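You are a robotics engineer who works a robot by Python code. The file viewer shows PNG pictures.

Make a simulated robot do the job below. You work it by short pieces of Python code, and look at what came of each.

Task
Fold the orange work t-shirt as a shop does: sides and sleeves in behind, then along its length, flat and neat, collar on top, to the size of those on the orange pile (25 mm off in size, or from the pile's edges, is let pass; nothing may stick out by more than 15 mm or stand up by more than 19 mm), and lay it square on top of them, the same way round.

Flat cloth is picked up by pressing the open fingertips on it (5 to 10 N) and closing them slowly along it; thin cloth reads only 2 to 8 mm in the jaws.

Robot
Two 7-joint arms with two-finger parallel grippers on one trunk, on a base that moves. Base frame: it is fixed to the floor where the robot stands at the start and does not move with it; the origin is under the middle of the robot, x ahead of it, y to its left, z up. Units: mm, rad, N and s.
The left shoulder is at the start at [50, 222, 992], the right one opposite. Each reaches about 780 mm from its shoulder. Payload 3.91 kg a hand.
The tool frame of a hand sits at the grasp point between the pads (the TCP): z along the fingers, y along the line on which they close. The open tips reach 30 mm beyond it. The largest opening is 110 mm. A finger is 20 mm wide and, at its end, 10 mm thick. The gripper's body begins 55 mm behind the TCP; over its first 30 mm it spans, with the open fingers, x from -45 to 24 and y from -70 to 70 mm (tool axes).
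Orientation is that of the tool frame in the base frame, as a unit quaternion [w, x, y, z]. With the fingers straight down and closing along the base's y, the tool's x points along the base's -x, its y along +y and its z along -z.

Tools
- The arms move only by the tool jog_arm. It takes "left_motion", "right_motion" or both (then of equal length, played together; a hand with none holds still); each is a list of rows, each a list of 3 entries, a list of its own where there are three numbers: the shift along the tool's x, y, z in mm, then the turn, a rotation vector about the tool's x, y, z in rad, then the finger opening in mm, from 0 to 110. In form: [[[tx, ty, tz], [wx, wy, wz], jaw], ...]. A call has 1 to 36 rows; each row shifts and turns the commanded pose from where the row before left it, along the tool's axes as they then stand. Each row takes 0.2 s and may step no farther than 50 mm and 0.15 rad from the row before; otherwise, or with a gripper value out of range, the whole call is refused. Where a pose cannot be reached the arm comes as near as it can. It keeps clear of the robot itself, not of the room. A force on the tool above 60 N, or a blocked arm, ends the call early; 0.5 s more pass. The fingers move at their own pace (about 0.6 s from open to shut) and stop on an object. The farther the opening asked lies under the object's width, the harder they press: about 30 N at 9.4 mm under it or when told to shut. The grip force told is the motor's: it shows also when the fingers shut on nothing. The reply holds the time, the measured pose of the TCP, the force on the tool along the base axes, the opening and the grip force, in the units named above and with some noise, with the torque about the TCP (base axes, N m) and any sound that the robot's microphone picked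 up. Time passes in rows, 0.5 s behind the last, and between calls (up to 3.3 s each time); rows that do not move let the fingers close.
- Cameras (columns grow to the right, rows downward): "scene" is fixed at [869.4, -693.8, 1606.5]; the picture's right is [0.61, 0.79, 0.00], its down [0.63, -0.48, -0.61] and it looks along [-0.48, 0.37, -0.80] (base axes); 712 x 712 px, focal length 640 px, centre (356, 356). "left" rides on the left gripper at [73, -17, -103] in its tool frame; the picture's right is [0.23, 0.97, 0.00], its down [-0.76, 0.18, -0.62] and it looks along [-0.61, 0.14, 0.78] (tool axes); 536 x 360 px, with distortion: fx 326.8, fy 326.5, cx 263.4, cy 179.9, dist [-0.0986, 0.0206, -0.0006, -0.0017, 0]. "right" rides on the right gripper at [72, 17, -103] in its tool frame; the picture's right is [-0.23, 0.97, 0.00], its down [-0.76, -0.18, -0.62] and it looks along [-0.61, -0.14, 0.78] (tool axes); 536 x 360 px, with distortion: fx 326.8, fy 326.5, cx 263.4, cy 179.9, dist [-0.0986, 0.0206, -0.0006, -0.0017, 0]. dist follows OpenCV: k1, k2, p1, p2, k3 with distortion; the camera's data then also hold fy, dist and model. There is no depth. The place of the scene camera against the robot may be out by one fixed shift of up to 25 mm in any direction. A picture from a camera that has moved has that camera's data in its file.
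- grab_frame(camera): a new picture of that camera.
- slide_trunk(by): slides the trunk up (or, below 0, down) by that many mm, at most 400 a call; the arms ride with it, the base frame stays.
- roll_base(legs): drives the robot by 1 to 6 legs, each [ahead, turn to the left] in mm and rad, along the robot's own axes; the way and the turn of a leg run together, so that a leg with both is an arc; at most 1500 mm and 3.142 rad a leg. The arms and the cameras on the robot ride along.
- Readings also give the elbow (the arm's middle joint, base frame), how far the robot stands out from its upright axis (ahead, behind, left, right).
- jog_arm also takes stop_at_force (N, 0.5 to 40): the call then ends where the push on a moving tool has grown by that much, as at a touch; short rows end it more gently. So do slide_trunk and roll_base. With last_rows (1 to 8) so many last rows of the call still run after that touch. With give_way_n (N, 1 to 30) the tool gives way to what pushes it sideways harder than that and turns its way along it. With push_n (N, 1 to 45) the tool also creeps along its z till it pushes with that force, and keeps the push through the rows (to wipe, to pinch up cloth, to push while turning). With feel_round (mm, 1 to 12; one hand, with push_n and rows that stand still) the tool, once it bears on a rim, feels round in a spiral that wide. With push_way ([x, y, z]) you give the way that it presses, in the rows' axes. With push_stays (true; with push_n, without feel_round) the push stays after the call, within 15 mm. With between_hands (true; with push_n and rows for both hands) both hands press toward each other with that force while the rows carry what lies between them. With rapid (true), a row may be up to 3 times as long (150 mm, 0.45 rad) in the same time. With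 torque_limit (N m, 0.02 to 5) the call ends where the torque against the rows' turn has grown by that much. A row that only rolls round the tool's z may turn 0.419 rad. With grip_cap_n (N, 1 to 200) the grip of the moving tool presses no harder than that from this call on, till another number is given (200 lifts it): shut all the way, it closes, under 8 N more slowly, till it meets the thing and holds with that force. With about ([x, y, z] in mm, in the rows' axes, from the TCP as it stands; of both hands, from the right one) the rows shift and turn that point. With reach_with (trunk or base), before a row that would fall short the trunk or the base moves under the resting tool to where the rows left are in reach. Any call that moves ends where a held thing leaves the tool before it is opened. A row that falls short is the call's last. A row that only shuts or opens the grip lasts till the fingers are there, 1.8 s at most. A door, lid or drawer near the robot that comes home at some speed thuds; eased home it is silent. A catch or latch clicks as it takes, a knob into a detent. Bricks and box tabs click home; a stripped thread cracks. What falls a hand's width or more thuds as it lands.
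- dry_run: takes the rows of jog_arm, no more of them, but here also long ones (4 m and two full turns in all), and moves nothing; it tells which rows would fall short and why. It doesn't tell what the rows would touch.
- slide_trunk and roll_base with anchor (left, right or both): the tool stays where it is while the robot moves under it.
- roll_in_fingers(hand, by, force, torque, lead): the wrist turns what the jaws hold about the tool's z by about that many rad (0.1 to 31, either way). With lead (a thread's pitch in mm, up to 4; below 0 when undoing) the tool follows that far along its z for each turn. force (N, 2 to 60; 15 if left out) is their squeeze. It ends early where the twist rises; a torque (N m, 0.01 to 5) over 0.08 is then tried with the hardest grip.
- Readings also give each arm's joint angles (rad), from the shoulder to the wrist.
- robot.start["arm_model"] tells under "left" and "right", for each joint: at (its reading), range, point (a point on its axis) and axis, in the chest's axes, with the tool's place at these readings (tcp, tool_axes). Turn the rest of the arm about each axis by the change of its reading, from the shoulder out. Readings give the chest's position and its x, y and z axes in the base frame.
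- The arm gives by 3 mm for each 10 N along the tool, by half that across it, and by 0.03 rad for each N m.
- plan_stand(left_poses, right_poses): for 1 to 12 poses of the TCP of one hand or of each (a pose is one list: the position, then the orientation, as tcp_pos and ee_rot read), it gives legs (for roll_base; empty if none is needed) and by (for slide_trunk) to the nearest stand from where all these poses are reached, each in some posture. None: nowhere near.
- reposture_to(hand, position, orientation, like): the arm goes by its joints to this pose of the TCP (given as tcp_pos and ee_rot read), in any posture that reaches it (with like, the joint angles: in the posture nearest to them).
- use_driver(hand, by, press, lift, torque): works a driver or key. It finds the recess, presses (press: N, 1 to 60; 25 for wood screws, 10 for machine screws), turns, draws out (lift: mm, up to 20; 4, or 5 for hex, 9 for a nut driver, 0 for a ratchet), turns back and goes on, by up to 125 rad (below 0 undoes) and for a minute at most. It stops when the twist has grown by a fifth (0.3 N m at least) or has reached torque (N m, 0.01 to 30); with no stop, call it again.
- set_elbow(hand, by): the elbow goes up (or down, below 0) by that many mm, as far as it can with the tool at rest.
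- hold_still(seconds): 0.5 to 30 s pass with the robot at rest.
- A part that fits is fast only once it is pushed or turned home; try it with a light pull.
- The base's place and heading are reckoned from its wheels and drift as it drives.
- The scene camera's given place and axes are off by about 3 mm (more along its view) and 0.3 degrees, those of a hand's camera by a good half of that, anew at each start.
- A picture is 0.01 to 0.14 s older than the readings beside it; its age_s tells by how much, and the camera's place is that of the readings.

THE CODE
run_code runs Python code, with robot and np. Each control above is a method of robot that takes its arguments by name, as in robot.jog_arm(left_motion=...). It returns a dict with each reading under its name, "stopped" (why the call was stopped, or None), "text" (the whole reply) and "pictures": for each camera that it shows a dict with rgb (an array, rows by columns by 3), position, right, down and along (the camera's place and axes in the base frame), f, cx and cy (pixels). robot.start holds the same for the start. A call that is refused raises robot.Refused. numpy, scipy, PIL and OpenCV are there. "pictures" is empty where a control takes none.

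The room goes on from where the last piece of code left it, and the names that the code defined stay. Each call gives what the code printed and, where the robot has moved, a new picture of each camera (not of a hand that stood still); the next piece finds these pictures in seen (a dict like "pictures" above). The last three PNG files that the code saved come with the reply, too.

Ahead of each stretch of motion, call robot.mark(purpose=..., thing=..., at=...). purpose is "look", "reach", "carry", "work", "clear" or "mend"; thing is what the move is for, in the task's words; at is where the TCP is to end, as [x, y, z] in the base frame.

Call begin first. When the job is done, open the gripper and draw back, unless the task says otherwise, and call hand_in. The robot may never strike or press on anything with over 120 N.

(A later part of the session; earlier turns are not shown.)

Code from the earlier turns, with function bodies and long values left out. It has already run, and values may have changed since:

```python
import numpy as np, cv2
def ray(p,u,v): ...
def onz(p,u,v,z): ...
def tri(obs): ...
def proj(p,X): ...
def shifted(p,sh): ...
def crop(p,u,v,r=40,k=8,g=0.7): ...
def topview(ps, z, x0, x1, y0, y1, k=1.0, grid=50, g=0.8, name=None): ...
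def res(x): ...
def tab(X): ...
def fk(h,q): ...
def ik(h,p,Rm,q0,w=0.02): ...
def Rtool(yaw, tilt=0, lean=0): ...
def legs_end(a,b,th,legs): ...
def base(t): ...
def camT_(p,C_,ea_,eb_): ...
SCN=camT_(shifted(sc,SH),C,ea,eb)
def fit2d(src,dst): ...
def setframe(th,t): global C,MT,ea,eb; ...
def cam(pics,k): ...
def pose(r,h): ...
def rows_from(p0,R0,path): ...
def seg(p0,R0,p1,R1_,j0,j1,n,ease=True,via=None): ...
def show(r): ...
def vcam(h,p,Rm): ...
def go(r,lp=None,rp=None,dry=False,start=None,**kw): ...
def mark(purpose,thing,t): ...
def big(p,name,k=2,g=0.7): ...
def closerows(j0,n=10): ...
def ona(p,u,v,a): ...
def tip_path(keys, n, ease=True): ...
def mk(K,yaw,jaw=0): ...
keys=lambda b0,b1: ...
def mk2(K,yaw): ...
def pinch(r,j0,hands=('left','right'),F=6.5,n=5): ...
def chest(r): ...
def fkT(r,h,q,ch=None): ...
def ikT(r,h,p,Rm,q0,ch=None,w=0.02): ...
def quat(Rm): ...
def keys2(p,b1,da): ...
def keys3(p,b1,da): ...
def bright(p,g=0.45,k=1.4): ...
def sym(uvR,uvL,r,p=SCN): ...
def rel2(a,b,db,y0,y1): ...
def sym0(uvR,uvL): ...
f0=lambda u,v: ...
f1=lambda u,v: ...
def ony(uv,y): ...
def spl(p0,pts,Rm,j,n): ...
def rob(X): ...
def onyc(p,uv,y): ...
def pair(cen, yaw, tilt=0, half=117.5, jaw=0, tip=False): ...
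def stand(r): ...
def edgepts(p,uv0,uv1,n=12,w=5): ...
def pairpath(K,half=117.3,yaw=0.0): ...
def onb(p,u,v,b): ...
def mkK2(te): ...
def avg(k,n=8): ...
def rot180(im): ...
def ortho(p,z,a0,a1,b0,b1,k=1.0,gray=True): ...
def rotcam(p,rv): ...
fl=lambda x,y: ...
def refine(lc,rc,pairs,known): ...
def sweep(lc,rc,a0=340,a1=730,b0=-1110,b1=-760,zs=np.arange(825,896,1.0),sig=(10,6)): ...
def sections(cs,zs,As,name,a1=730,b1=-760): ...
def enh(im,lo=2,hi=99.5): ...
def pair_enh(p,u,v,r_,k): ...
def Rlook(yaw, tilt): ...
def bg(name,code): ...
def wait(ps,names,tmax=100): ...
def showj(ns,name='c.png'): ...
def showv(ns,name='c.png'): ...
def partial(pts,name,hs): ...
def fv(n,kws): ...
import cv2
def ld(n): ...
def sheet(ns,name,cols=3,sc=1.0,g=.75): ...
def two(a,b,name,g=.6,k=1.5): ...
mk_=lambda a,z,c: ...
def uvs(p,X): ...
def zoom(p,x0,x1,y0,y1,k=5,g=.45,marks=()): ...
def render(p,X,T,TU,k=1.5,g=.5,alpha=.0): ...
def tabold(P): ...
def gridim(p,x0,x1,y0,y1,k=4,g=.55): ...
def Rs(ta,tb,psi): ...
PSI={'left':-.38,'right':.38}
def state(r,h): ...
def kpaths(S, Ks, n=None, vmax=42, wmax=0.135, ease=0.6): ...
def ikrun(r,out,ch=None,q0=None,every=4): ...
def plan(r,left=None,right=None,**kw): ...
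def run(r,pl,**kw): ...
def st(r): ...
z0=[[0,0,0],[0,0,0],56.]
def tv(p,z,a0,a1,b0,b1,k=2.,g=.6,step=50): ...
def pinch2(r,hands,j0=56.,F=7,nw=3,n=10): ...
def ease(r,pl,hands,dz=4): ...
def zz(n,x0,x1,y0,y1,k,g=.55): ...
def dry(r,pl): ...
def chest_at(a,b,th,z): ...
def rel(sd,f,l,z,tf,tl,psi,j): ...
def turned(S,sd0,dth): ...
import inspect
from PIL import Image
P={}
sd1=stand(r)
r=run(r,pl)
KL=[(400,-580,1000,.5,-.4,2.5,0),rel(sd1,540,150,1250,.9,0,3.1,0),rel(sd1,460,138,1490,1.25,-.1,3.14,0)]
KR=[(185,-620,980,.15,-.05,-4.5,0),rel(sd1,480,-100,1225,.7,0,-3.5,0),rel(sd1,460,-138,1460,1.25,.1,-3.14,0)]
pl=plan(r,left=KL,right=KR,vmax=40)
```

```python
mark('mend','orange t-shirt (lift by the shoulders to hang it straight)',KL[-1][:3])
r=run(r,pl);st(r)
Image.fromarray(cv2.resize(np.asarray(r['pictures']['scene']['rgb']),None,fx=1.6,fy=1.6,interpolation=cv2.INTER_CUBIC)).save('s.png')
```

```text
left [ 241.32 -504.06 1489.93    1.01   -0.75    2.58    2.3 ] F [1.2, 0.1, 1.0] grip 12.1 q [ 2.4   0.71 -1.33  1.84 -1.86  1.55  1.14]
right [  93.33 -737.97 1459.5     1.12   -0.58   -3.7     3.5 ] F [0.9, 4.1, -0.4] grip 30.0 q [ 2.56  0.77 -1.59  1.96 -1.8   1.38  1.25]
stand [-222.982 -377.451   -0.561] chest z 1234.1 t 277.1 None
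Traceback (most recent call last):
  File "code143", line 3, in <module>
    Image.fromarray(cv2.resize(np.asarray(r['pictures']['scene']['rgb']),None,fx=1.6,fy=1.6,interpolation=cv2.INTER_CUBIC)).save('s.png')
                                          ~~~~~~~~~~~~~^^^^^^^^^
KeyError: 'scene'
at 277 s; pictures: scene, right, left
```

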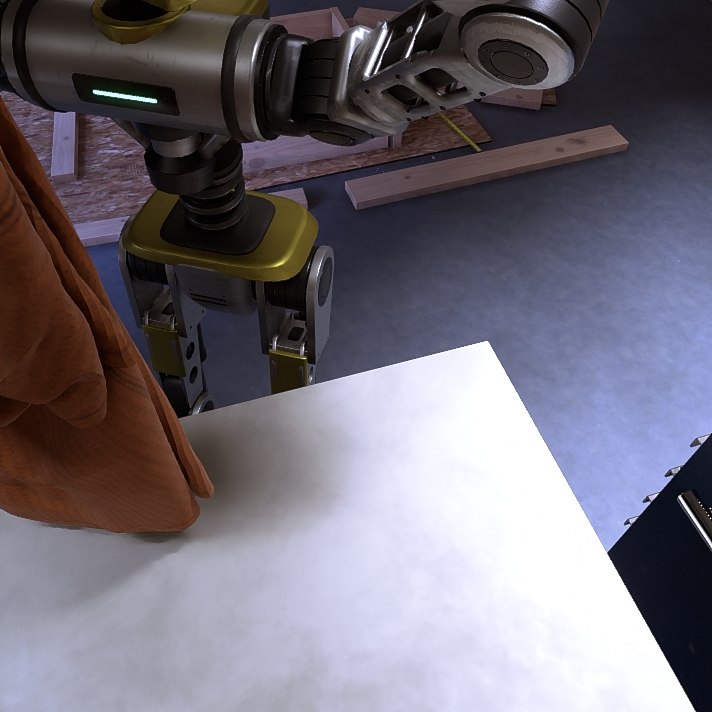

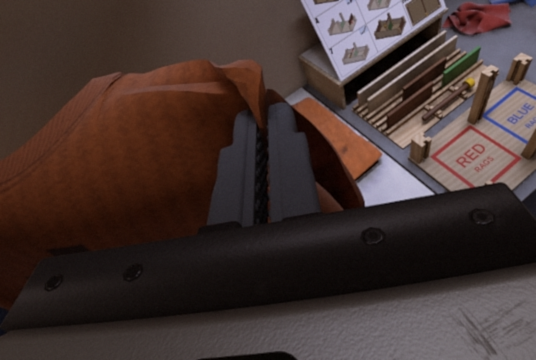

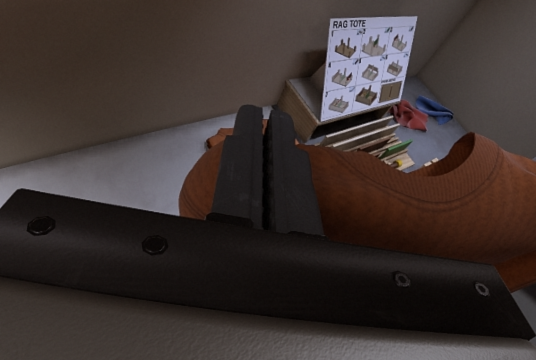

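```python
S=dict(SCN,rgb=seen['scene']['rgb'])
im=np.asarray(S['rgb'])[60:620,0:330]
im=(255*(im/255.)**.6).astype(np.uint8)
Image.fromarray(cv2.resize(im,None,fx=2.4,fy=2.4,interpolation=cv2.INTER_CUBIC)).save('s.png')
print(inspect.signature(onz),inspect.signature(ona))
for uv in [(210,497),(190,528),(100,530),(20,518)]:
    print(uv,np.round(onz(S,uv,802)),np.round(onz(S,uv,850)))
```

```text
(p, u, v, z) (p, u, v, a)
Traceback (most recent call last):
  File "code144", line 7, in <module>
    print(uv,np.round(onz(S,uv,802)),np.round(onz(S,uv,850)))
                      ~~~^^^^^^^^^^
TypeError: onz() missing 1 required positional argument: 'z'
at 277 s; pictures: s.png
```

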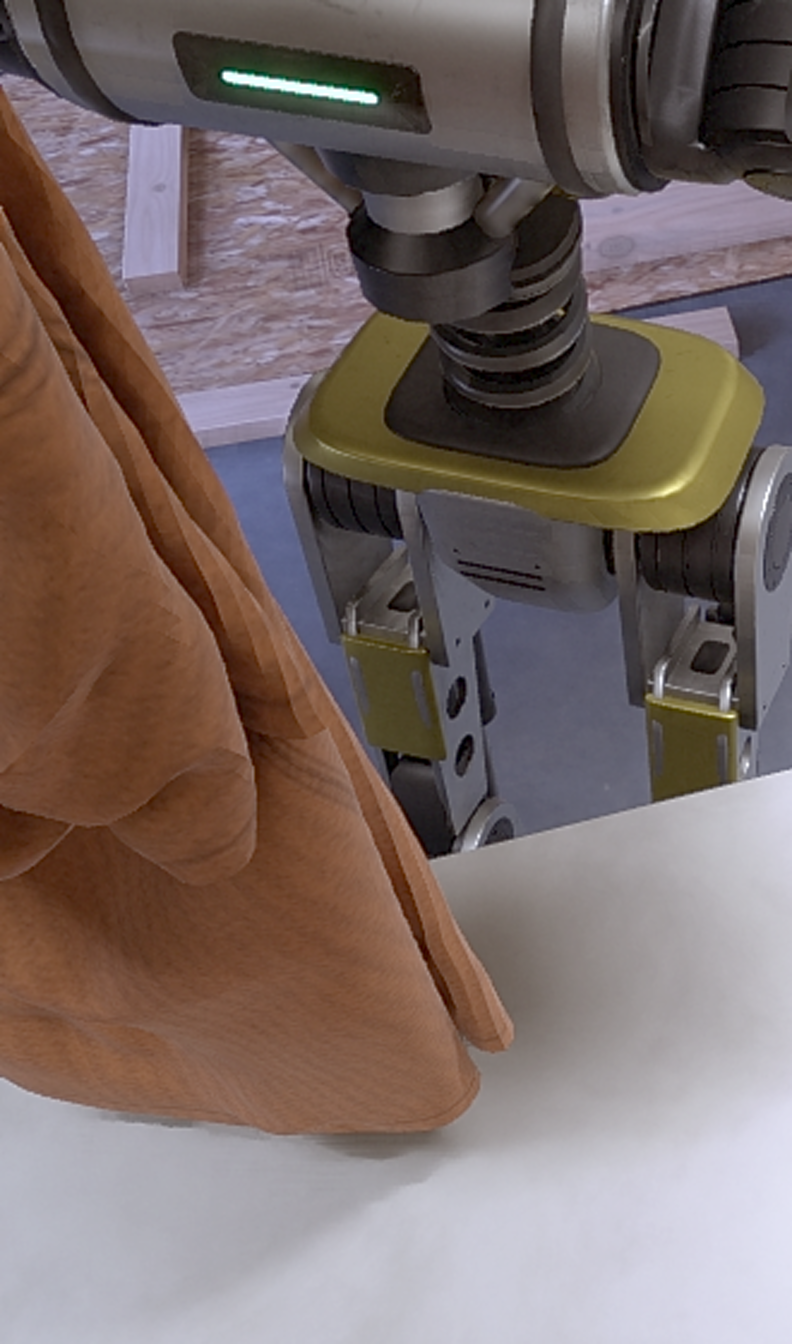

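```python
sd=stand(r);dth=-sd[2]
SL=turned(state(r,'left'),sd,dth);SR=turned(state(r,'right'),sd,dth);print(np.round(SL,2),np.round(SR,2))
mark('mend','orange t-shirt (carry it to the free middle of the table)',SL[:3])
r=robot.roll_base(legs=[[0,float(dth)]])
for h in PSI: PSI[h]+=dth
st(r)
```

```text
[ 237.48 -237.51 1489.93    1.25   -0.1     3.14    2.3 ] [ 236.69 -514.3  1459.5     1.25    0.1    -3.14    3.5 ]
left [ 237.24 -234.36 1489.91    1.25   -0.09    3.15    2.3 ] F [-1.5, -0.9, 0.1] grip 12.5 q [ 2.4   0.71 -1.33  1.84 -1.86  1.55  1.14]
right [ 237.89 -511.51 1459.6     1.25    0.12   -3.12    3.5 ] F [-2.4, 4.2, -0.1] grip 29.8 q [ 2.56  0.77 -1.59  1.96 -1.8   1.38  1.24]
stand [-219.417 -376.133    0.003] chest z 1234.1 t 279.6 None
at 280 s; pictures: scene, right, left
```

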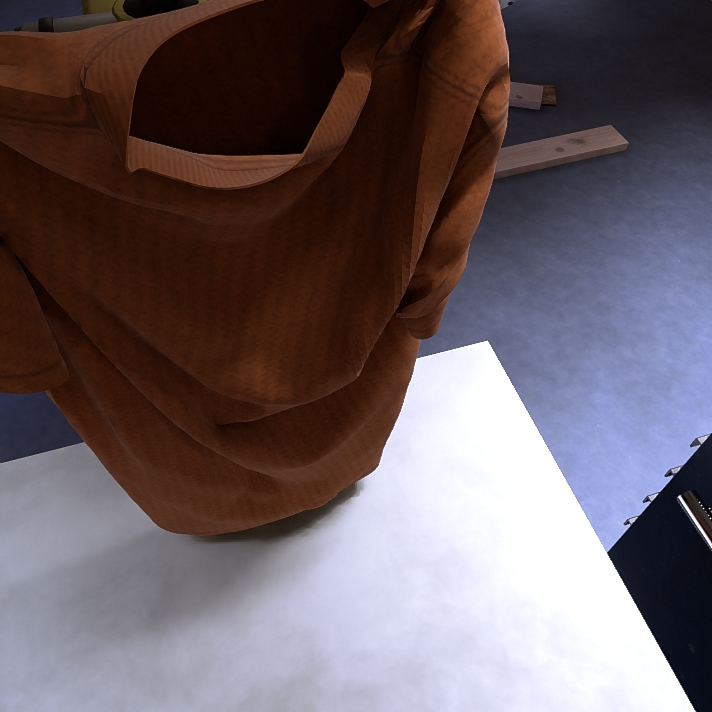

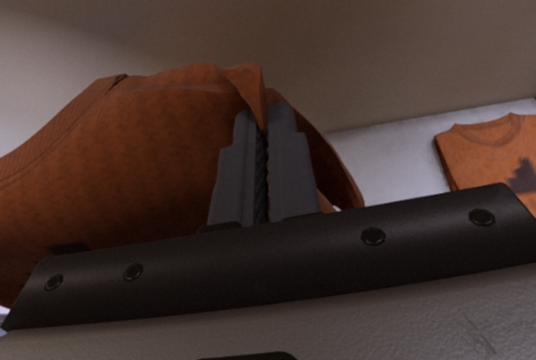

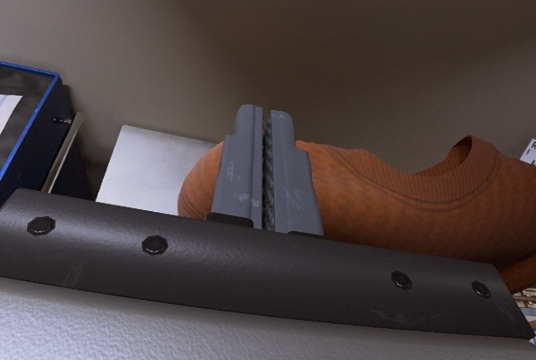

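```python
S=dict(SCN,rgb=seen['scene']['rgb'])
im=np.asarray(S['rgb'])[0:600,0:540]
im=np.clip(255*(im/160.)**.6,0,255).astype(np.uint8)
Image.fromarray(cv2.resize(im,None,fx=2.2,fy=2.2,interpolation=cv2.INTER_CUBIC)).save('s.png')
for uv in [(165,528),(205,536),(300,508),(378,468),(50,395),(358,487),(195,540)]:
    print(uv,np.round(onz(S,*uv,802)),np.round(onz(S,*uv,830)),np.round(ona(S,*uv,240)),np.round(ona(S,*uv,280)))
```

```text
(165, 528) [ 164. -533.  802.] [ 177. -528.  830.] [ 240. -505.  960.] [ 280. -491. 1044.]
(205, 536) [ 190. -485.  802.] [ 203. -482.  830.] [ 240. -472.  913.] [ 280. -461. 1003.]
(300, 508) [ 189. -358.  802.] [ 201. -359.  830.] [ 240. -362.  916.] [ 280. -366. 1005.]
(378, 468) [ 163. -239.  802.] [ 177. -245.  830.] [ 240. -269.  962.] [ 280. -285. 1044.]
(50, 395) [ -98. -674.  802.] [ -76. -664.  830.] [ 240. -526. 1221.] [ 280. -509. 1271.]
(358, 487) [ 182. -274.  802.] [ 195. -278.  830.] [ 240. -293.  928.] [ 280. -305. 1015.]
(195, 540) [ 192. -498.  802.] [ 204. -495.  830.] [ 240. -484.  910.] [ 280. -472. 1000.]
at 280 s; pictures: s.png
```

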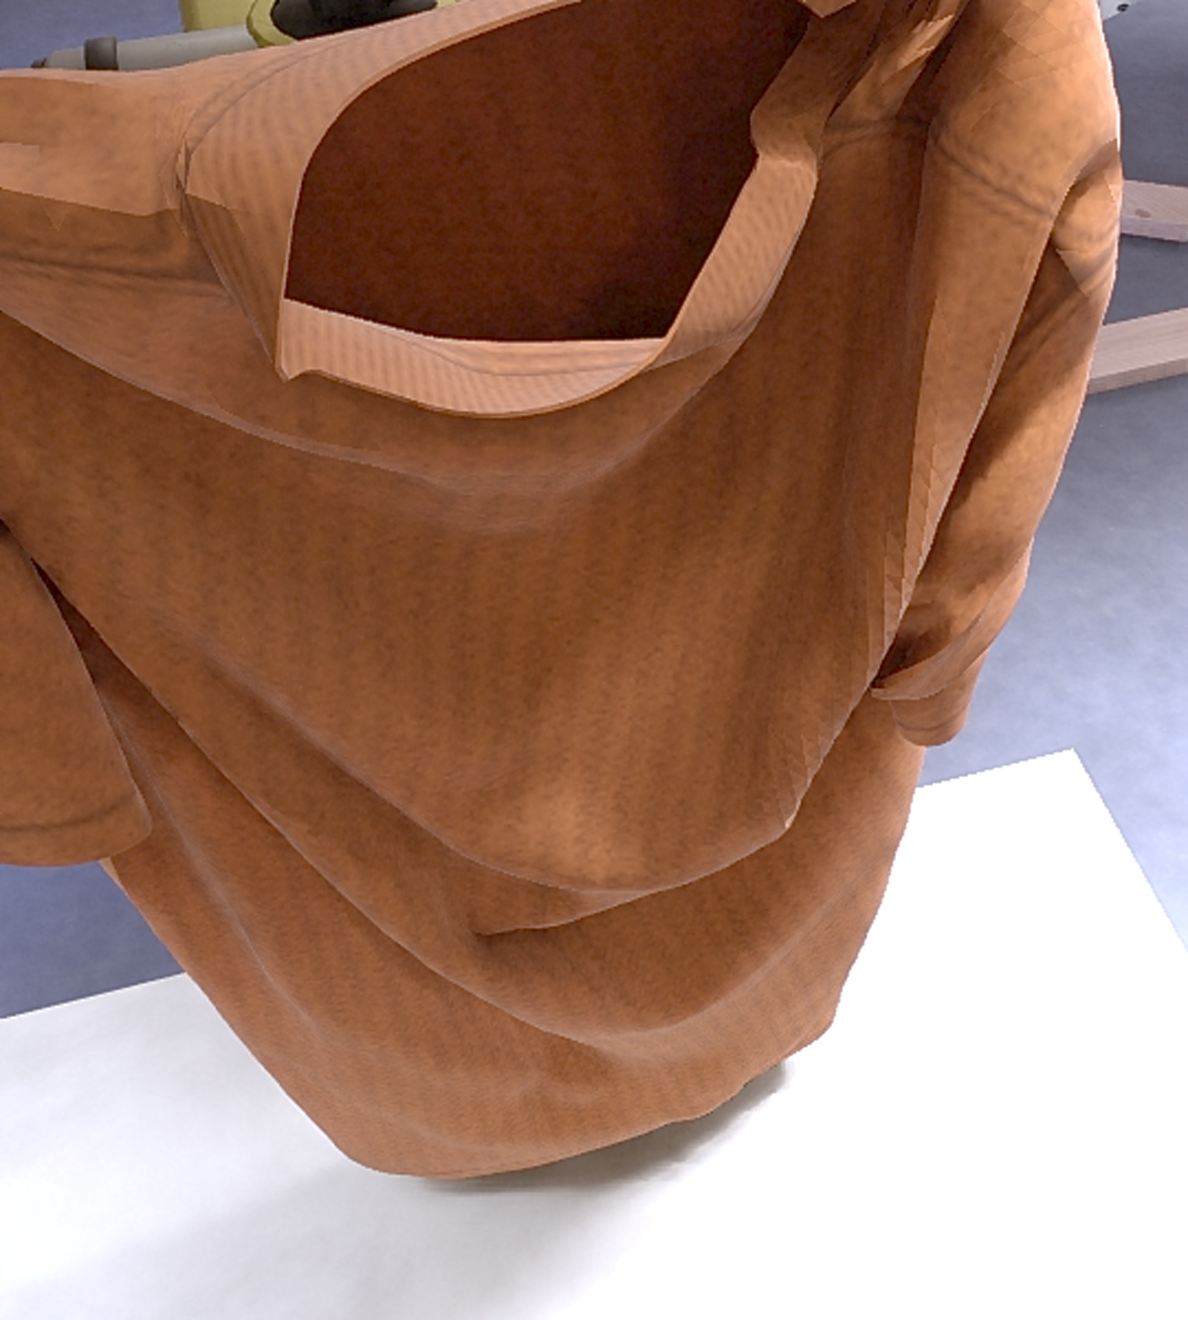

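```python
KL=[(290,-205,1440,1.25,-.1,3.14,0),(385,-160,1350,1.25,-.1,3.14,0),(490,-120,1260,1.25,-.1,3.14,0)]
KR=[(295,-482,1390,1.25,.12,-3.14,0),(395,-438,1300,1.24,.18,-3.14,0),(500,-398,1215,1.22,.25,-3.14,0)]
pl=plan(r,left=KL,right=KR,vmax=30)
ikrun(r,pl[0]);dry(r,pl)
```

```text
left 17 rows, worst err 0.0 end q [ 1.79  0.81 -1.59  1.44 -2.3   0.72  0.98] min elbow 1.44 j5 -2.30..-1.87 j7 0.98..1.14
right 17 rows, worst err 0.0 end q [ 1.85  0.28 -1.85  1.28 -2.46  0.76  1.58] min elbow 1.28 j5 -2.46..-1.82 j7 1.27..1.59
every row is in reach
at 282 s; pictures: scene
```

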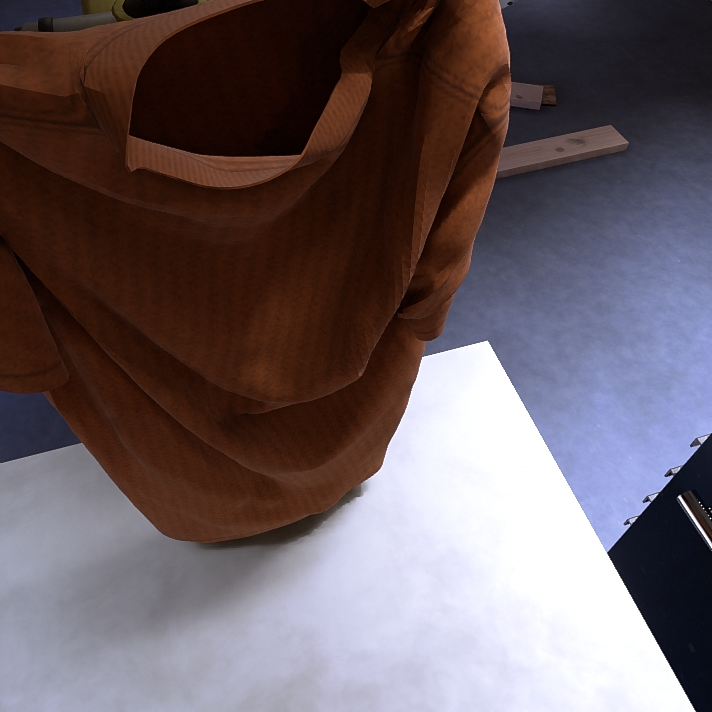

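```python
mark('mend','orange t-shirt (lay its hem part on the table)',KR[-1][:3])
r=run(r,pl);st(r)
```

```text
left [ 489.92 -120.38 1259.75    1.25   -0.1     3.14    2.3 ] F [1.3, -2.0, 0.4] grip 12.4 q [ 1.79  0.81 -1.59  1.45 -2.3   0.72  0.99]
right [ 499.83 -398.01 1214.49    1.22    0.25   -3.14    3.5 ] F [-1.1, 3.6, 0.4] grip 30.2 q [ 1.85  0.28 -1.85  1.28 -2.47  0.76  1.58]
stand [-219.511 -376.165    0.003] chest z 1234.1 t 285.5 None
at 286 s; pictures: scene, right, left
```

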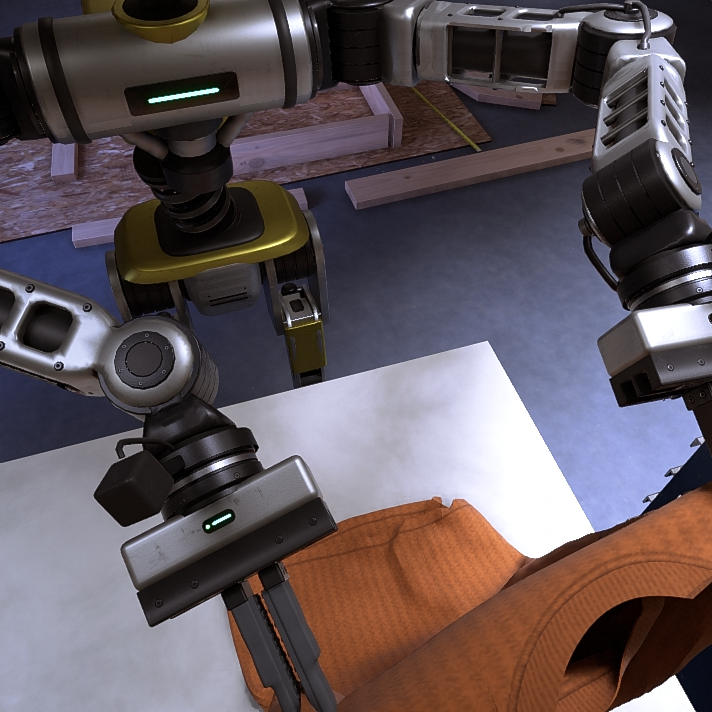

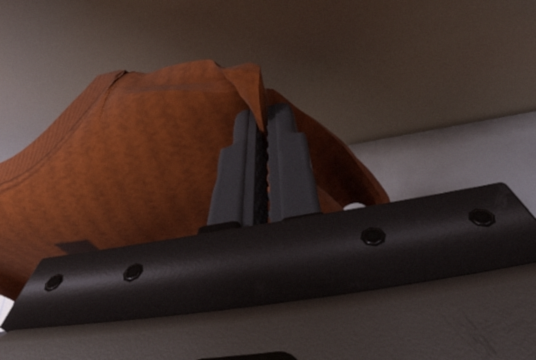

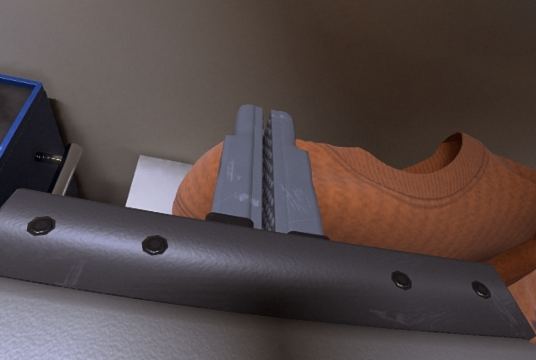

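```python
S=dict(SCN,rgb=seen['scene']['rgb'])
Image.fromarray(tv(S,804,100,520,-620,0,k=2.,g=.7)).save('s.png')
```

```text
at 286 s; pictures: s.png
```

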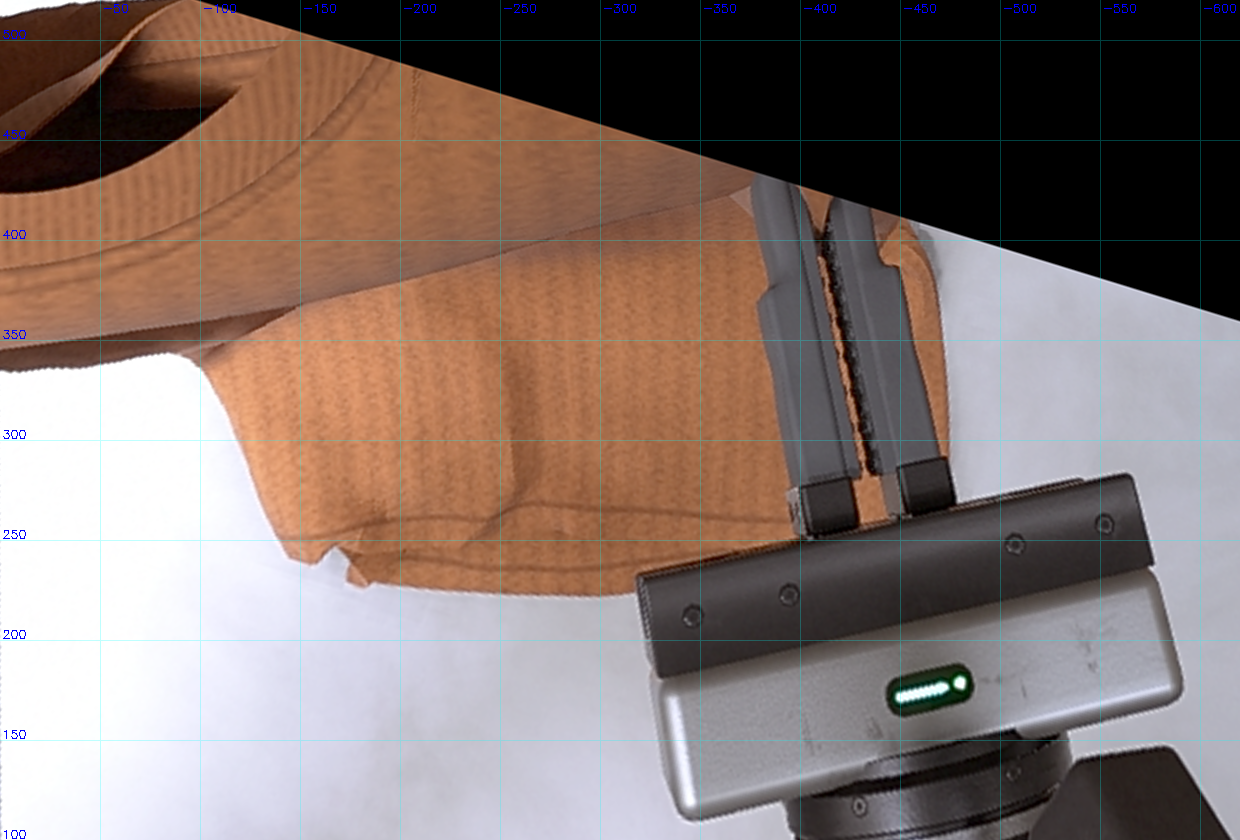

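```python
KL=[(478,-120,1264,1.25,-.1,3.14,45),(400,-130,1225,1.05,-.1,3.14,56),(300,-270,1050,.6,-.2,3.14,56),(255,-425,925,.28,-.12,3.14,56)]
pl=plan(r,left=KL,vmax=40)
p_,R_=pose(r,'left');pl[0]['left']=[(p_,R_,25.),(p_,R_,40.)]+[(p,R2,max(j,40.)) for p,R2,j in pl[0]['left']]
q=ikrun(r,pl[0]);dry(r,pl)
```

```text
left 22 rows, worst err 0.0 end q [ 1.45  0.16 -1.75  1.52 -1.95  1.21  1.46] min elbow 1.45 j5 -2.30..-1.95 j7 0.99..1.48
every row is in reach
at 287 s; pictures: scene
```

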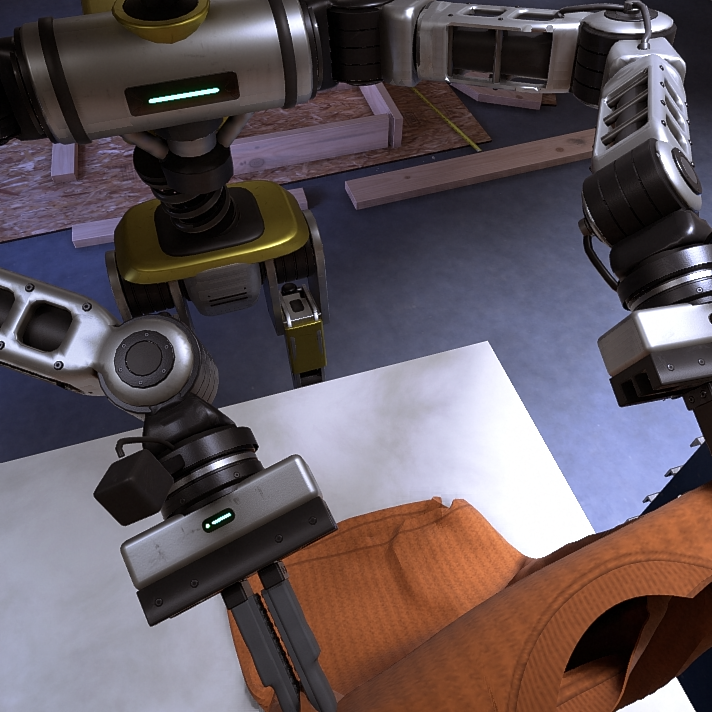

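```python
acc=np.mean([np.asarray(robot.grab_frame(camera='scene')['pictures']['scene']['rgb'],float) for i in range(6)],0)
im=acc[590:712,200:330];im=np.clip(255*(im/200.)**.8,0,255).astype(np.uint8)
Image.fromarray(cv2.resize(im,None,fx=8,fy=8,interpolation=cv2.INTER_CUBIC)).save('s.png')
im=acc[470:640,320:540];im=np.clip(255*(im/230.)**.9,0,255).astype(np.uint8)
Image.fromarray(cv2.resize(im,None,fx=5,fy=5,interpolation=cv2.INTER_CUBIC)).save('s2.png')
```

```text
at 287 s; pictures: s.png, s2.png
```

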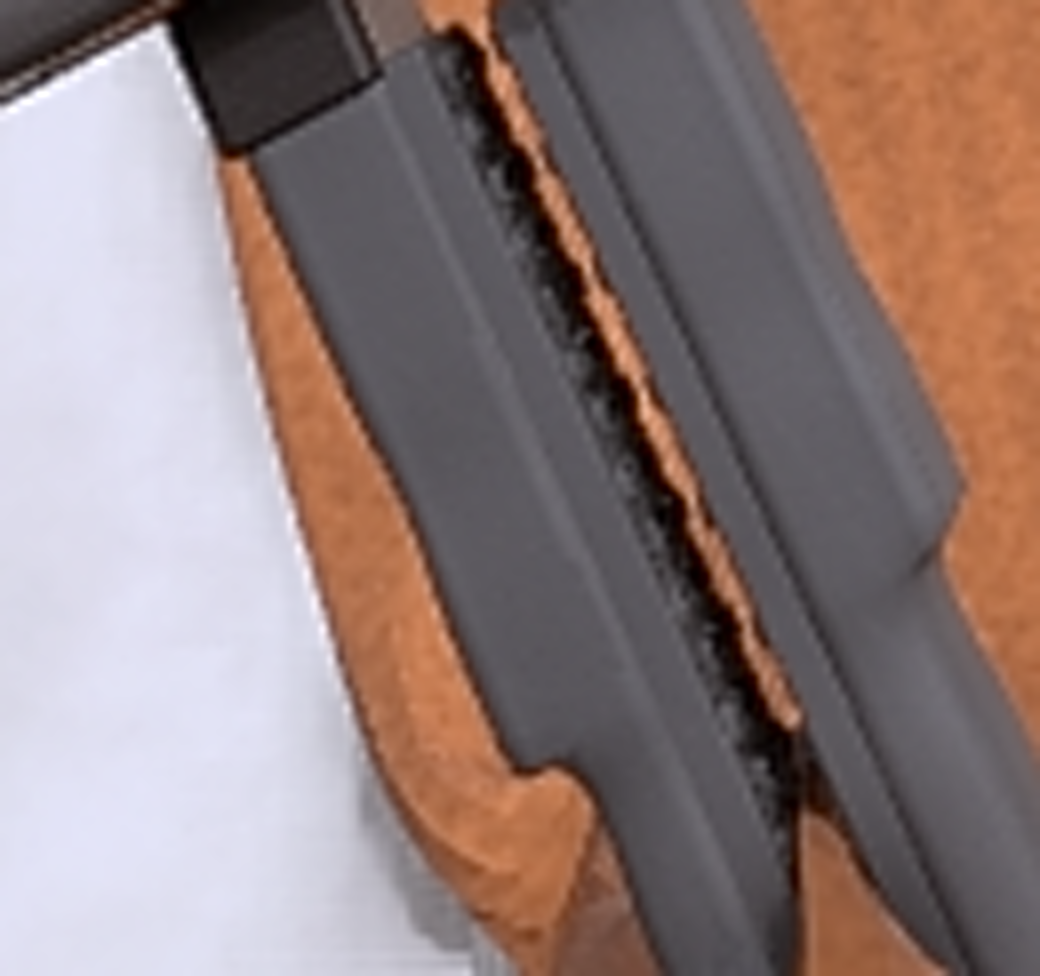

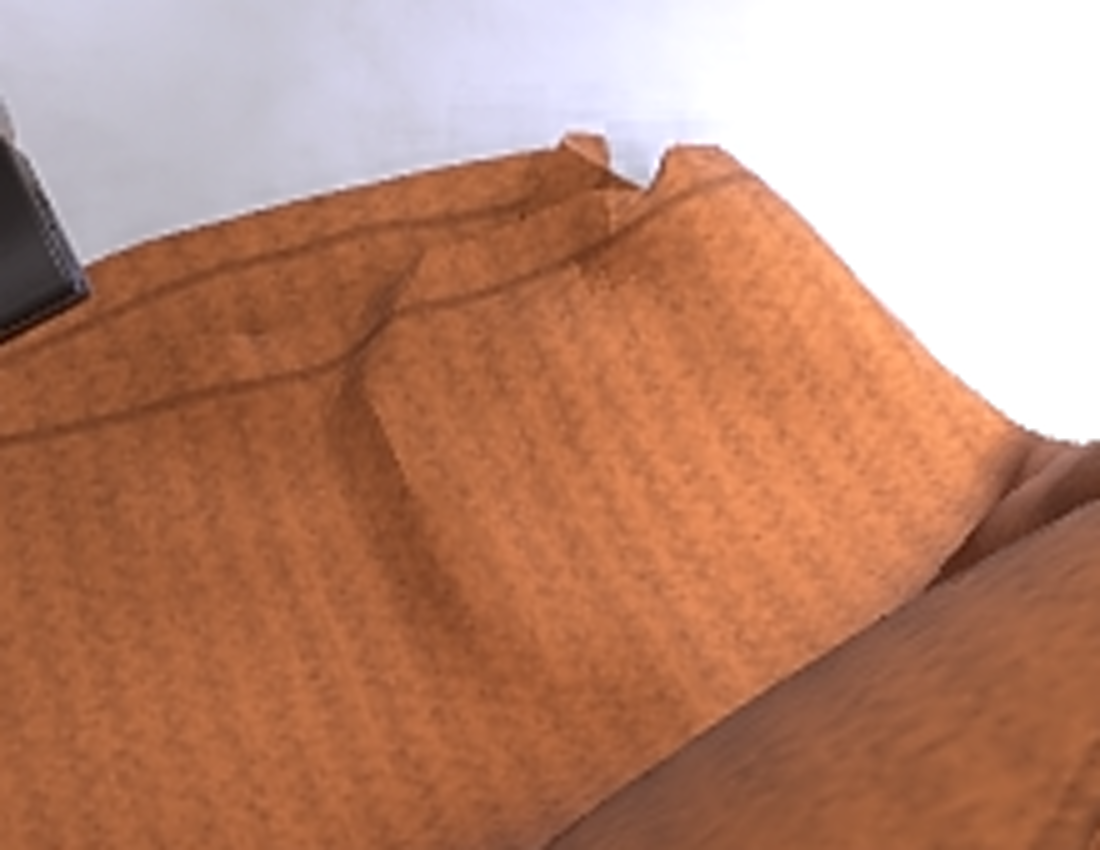

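```python
mark('mend','orange t-shirt (reach for its right hem corner)',KL[-1][:3])
r=run(r,pl);st(r)
```

```text
left [ 253.56 -425.12  925.27    0.28   -0.12    3.14   54.2 ] F [-2.6, 1.0, -1.0] grip 0.0 q [ 1.45  0.16 -1.75  1.53 -1.95  1.21  1.46]
right [ 499.67 -397.99 1214.35    1.22    0.25   -3.14    3.2 ] F [-0.9, 2.6, -0.8] grip 30.0 q [ 1.85  0.28 -1.84  1.28 -2.46  0.76  1.57]
stand [-219.417 -376.133    0.003] chest z 1233.9 t 291.9 None
at 292 s; pictures: scene, left
```

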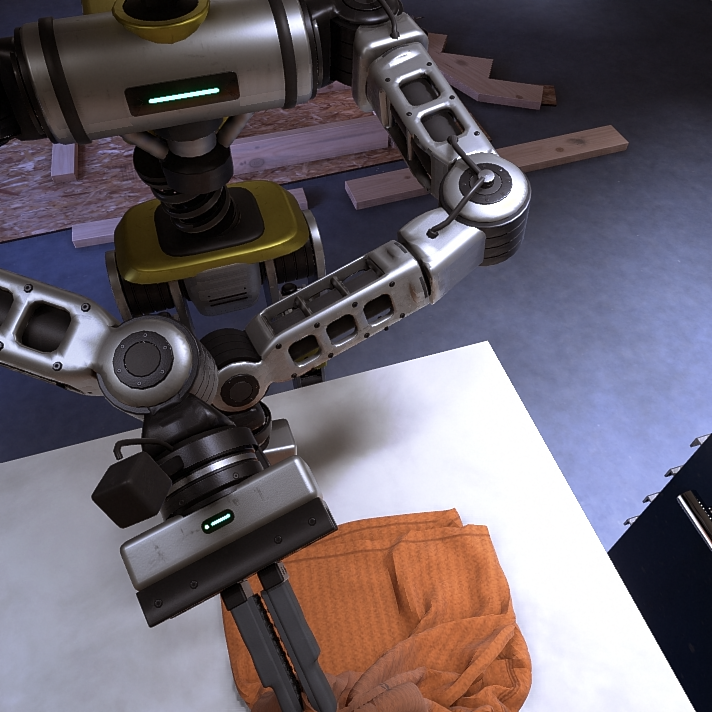

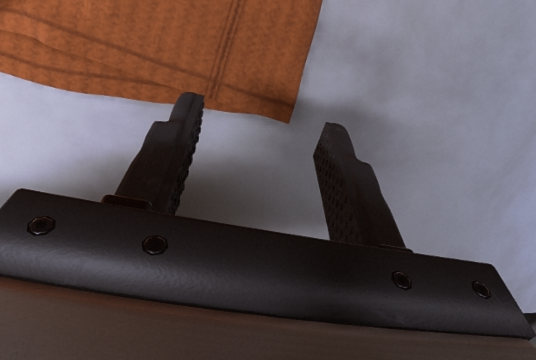

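```python
L=cam(seen,'left')
Image.fromarray(tv(L,804,170,380,-560,-280,k=4.,g=.6,step=20)).save('s.png')
S=dict(SCN,rgb=seen['scene']['rgb'])
Image.fromarray(tv(S,804,100,520,-620,0,k=2.,g=.7)).save('s2.png')
```

```text
at 292 s; pictures: s.png, s2.png
```

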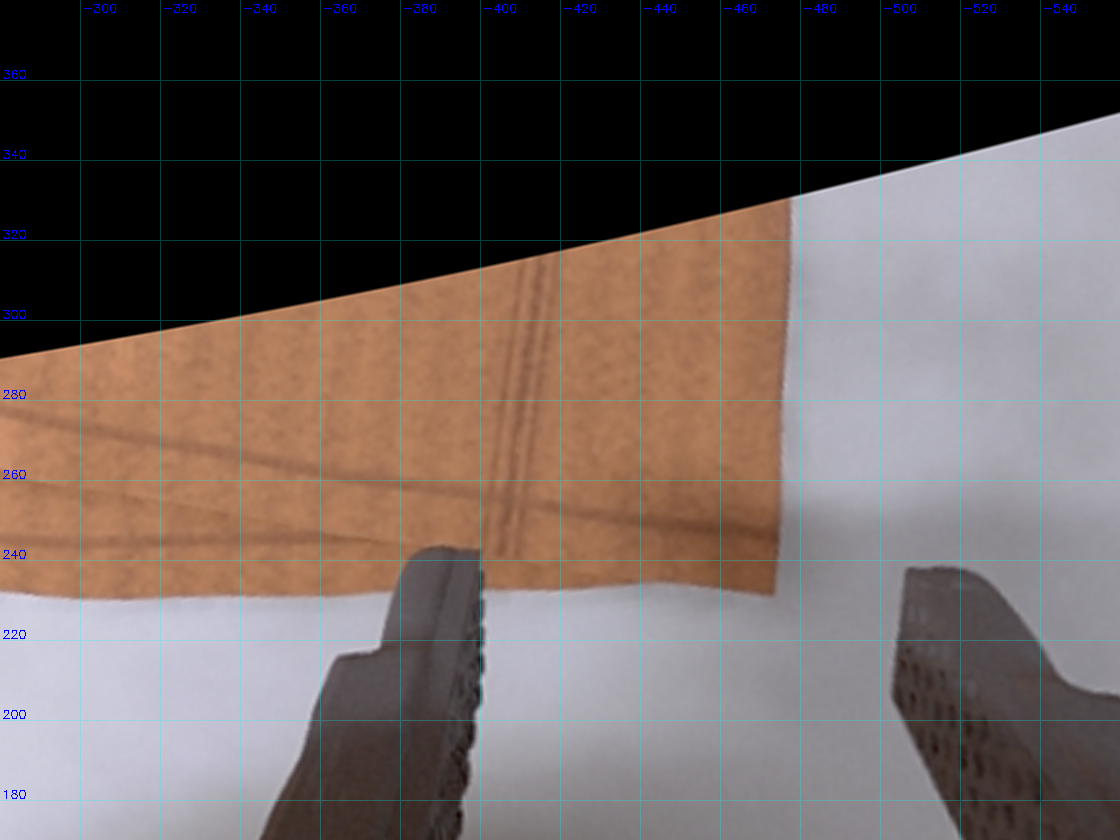

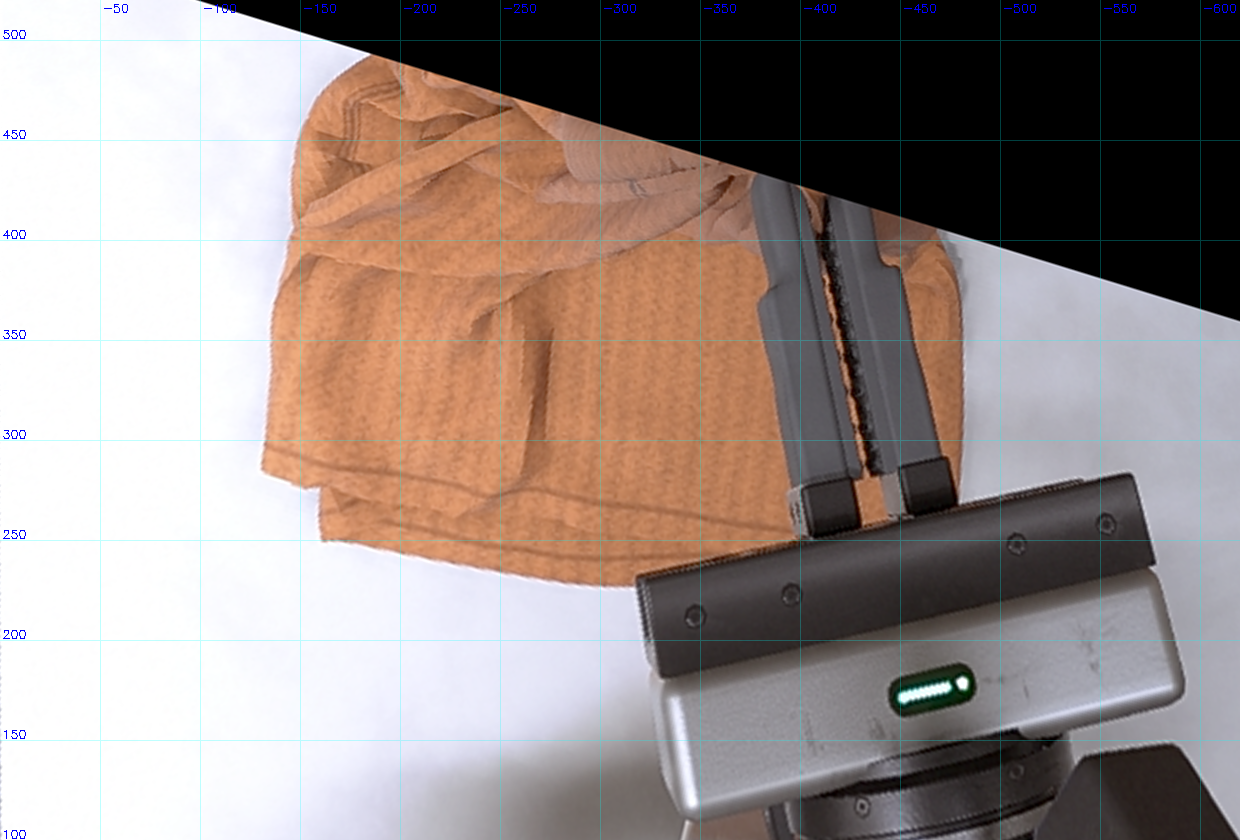

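```python
gs=[robot.grab_frame(camera='left')['pictures'] for i in range(8)]
L=cam(gs[0],'left');L['rgb']=np.mean([np.asarray(g['left']['rgb'],float) for g in gs],0)
im=tv(L,803,200,310,-490,-250,k=5.,g=1.,step=10)
imf=im.astype(float);imf=np.clip((imf-20)*1.7,0,255).astype(np.uint8)
Image.fromarray(imf).save('s.png')
# check finger tip projection
p_,R_=pose(r,'left');j=r['left_finger_gap']
pts=np.array([p_+R_@[x,y,30] for x in(10,-10) for y in(-j/2-10,-j/2,j/2,j/2+10)])
uv=uvs(L,pts);o=cv2.resize(np.clip(L['rgb']*1.6,0,255).astype(np.uint8),None,fx=2.4,fy=2.4,interpolation=cv2.INTER_CUBIC)
for u,v in uv: cv2.circle(o,(int((u+.5)*2.4),int((v+.5)*2.4)),3,(0,255,0),-1)
Image.fromarray(o).save('s2.png')
```

```text
at 292 s; pictures: s.png, s2.png
```

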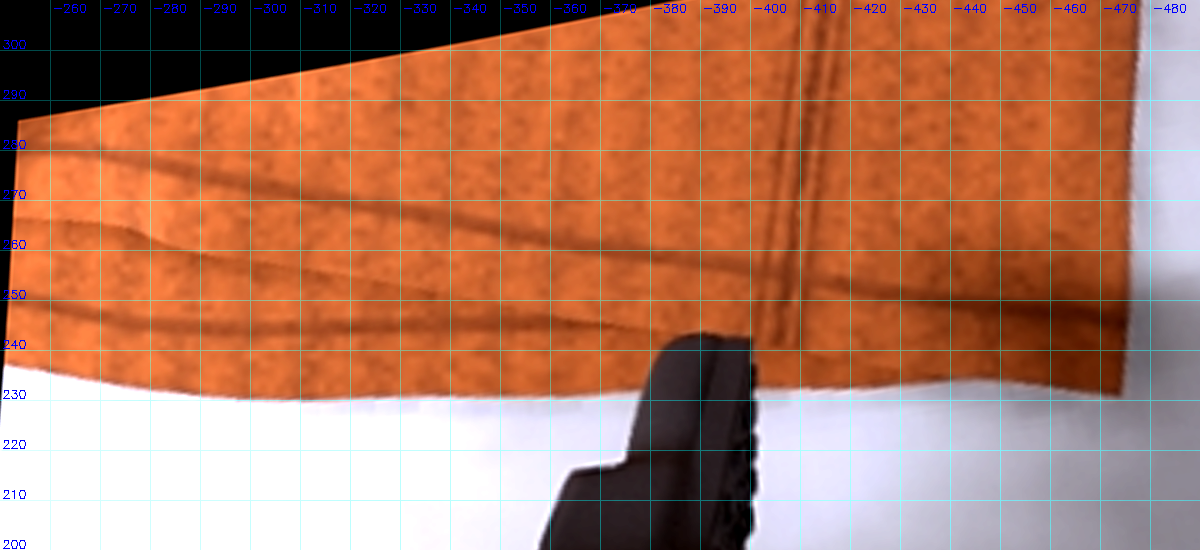

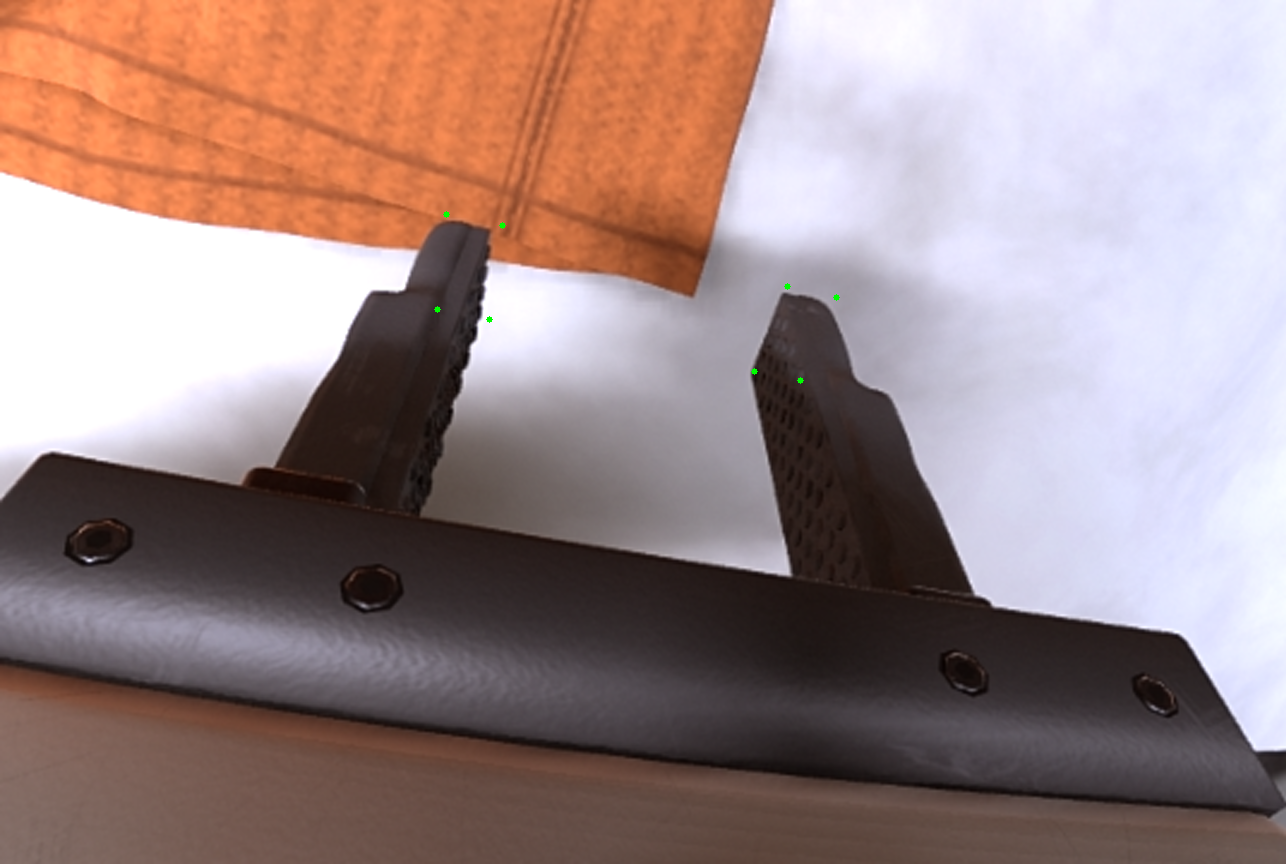

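```python
print(z0)
phi=.33;A_=np.array([240.,-308.]);c_=A_+16*np.array([np.sin(phi),-np.cos(phi)]);print(c_)
KL=[(c_[0]+2,c_[1]-12,850,.05,-.03,np.pi+phi*.9,26),(c_[0],c_[1],806.5,0,0,np.pi+phi,22)]
pl=plan(r,left=KL,vmax=30)
q=ikrun(r,pl[0]);dry(r,pl)
mark('mend','orange t-shirt (roll the side seam out to the edge at the hem)',KL[-1][:3])
r=run(r,pl);st(r)
```

```text
[[0, 0, 0], [0, 0, 0], 56.0]
[ 245.18468845 -323.1366775 ]
left 7 rows, worst err 0.0 end q [ 1.25  0.25 -1.79  1.27 -1.8   1.2   1.42] min elbow 1.27 j5 -1.92..-1.80 j7 1.42..1.49
every row is in reach
left [ 244.99 -322.67  806.8    -0.      0.      3.47   22.3 ] F [-0.4, 2.3, 0.8] grip 0.1 q [ 1.24  0.26 -1.78  1.27 -1.81  1.21  1.42]
right [ 499.71 -398.08 1214.65    1.22    0.25   -3.14    3.2 ] F [-1.2, 2.8, -1.3] grip 30.5 q [ 1.85  0.28 -1.84  1.28 -2.46  0.76  1.57]
stand [-219.417 -376.133    0.003] chest z 1233.9 t 294.0 None
at 294 s; pictures: scene, left
```

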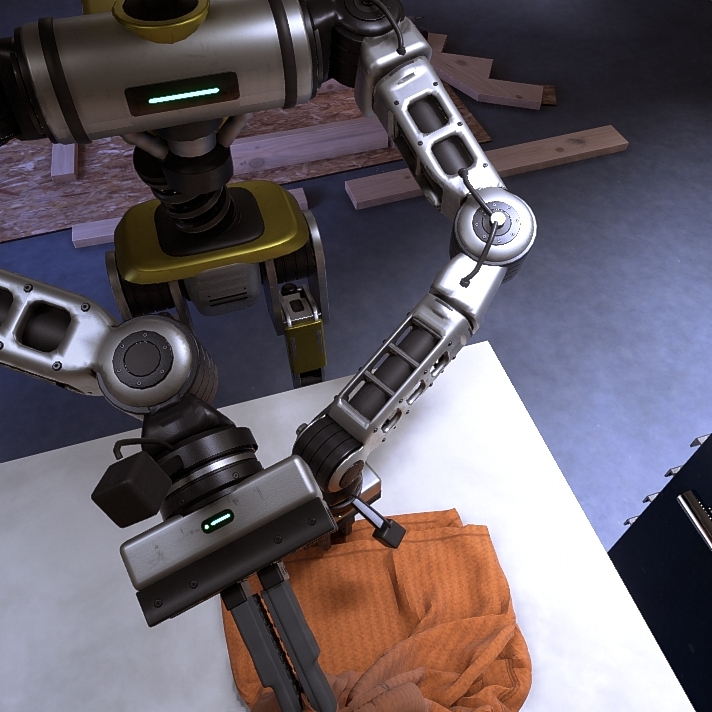

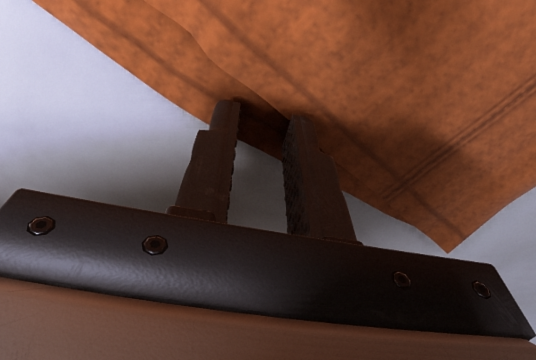

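```python
def avg(k,n=6):
    gs=[robot.grab_frame(camera=k)['pictures'] for i in range(n)]
    L=cam(gs[0],k);L['rgb']=np.mean([np.asarray(g[k]['rgb'],float) for g in gs],0);return L
L=avg('left')
k=6.;a1=310;b1=-260
im=tv(L,803,200,a1,-440,b1,k=k,g=.55,step=10)
p_,R_=pose(r,'left');j=r['left_finger_gap']
for s in(-1,1):
    pts=np.array([p_+R_@[x,s*y,30] for x,y in((10,j/2),(10,j/2+10),(-10,j/2+10),(-10,j/2))])
    cv2.polylines(im,[np.int32(np.c_[(b1-pts[:,1])*k,(a1-pts[:,0])*k])],True,(0,255,0),1)
Image.fromarray(im).save('s.png')
```

```text
at 294 s; pictures: s.png
```

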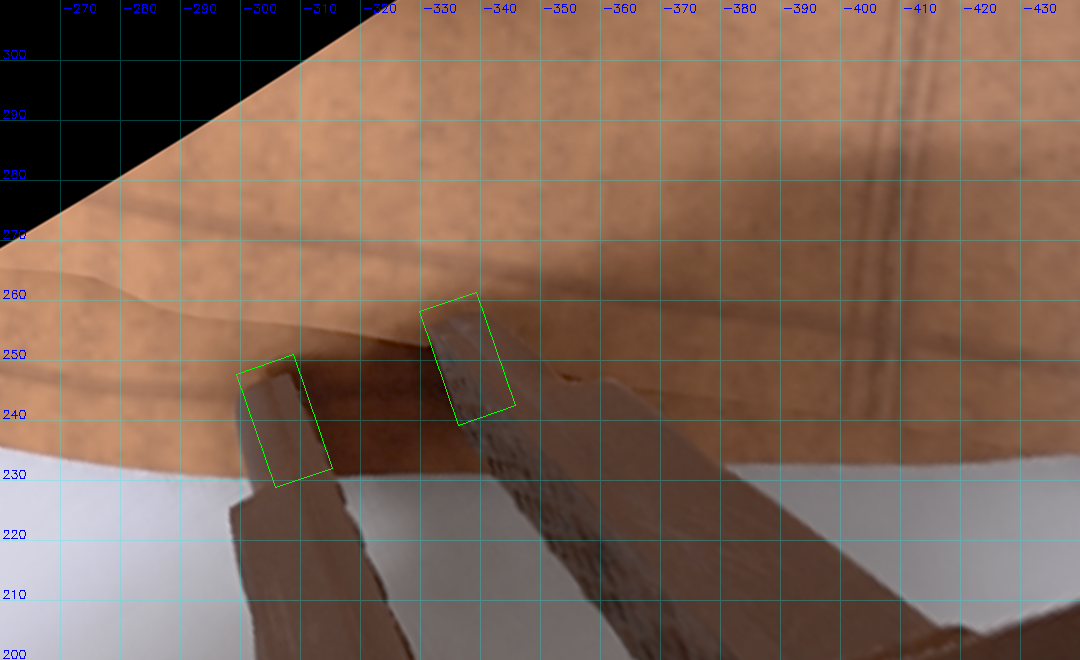

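```python
rows=[[[1,0,0],[0,0,0],22.]]+[[[0,0,0],[0,0,0],22.]]*2+[[[0,0,0],[0,0,0],float(22+8.8*(i+1))] for i in range(10)]+[[[0,0,0],[0,0,0],110.]]
r=robot.jog_arm(left_motion=rows,push_n=7);st(r)
L=avg('left');Image.fromarray(tv(L,803,170,340,-500,-220,k=4,g=.55,step=20)).save('s.png')
```

```text
left [ 247.26 -323.69  800.7     0.01   -0.      3.47  109.  ] F [-0.1, 0.3, 5.2] grip 0.2 q [ 1.23  0.25 -1.78  1.25 -1.81  1.19  1.4 ]
right [ 499.3  -398.43 1214.85    1.22    0.25   -3.14    3.2 ] F [-0.7, 2.8, -1.2] grip 29.7 q [ 1.85  0.28 -1.84  1.28 -2.46  0.76  1.57]
stand [-219.385 -376.227    0.003] chest z 1233.9 t 297.4 None
at 298 s; pictures: scene, left, s.png
```

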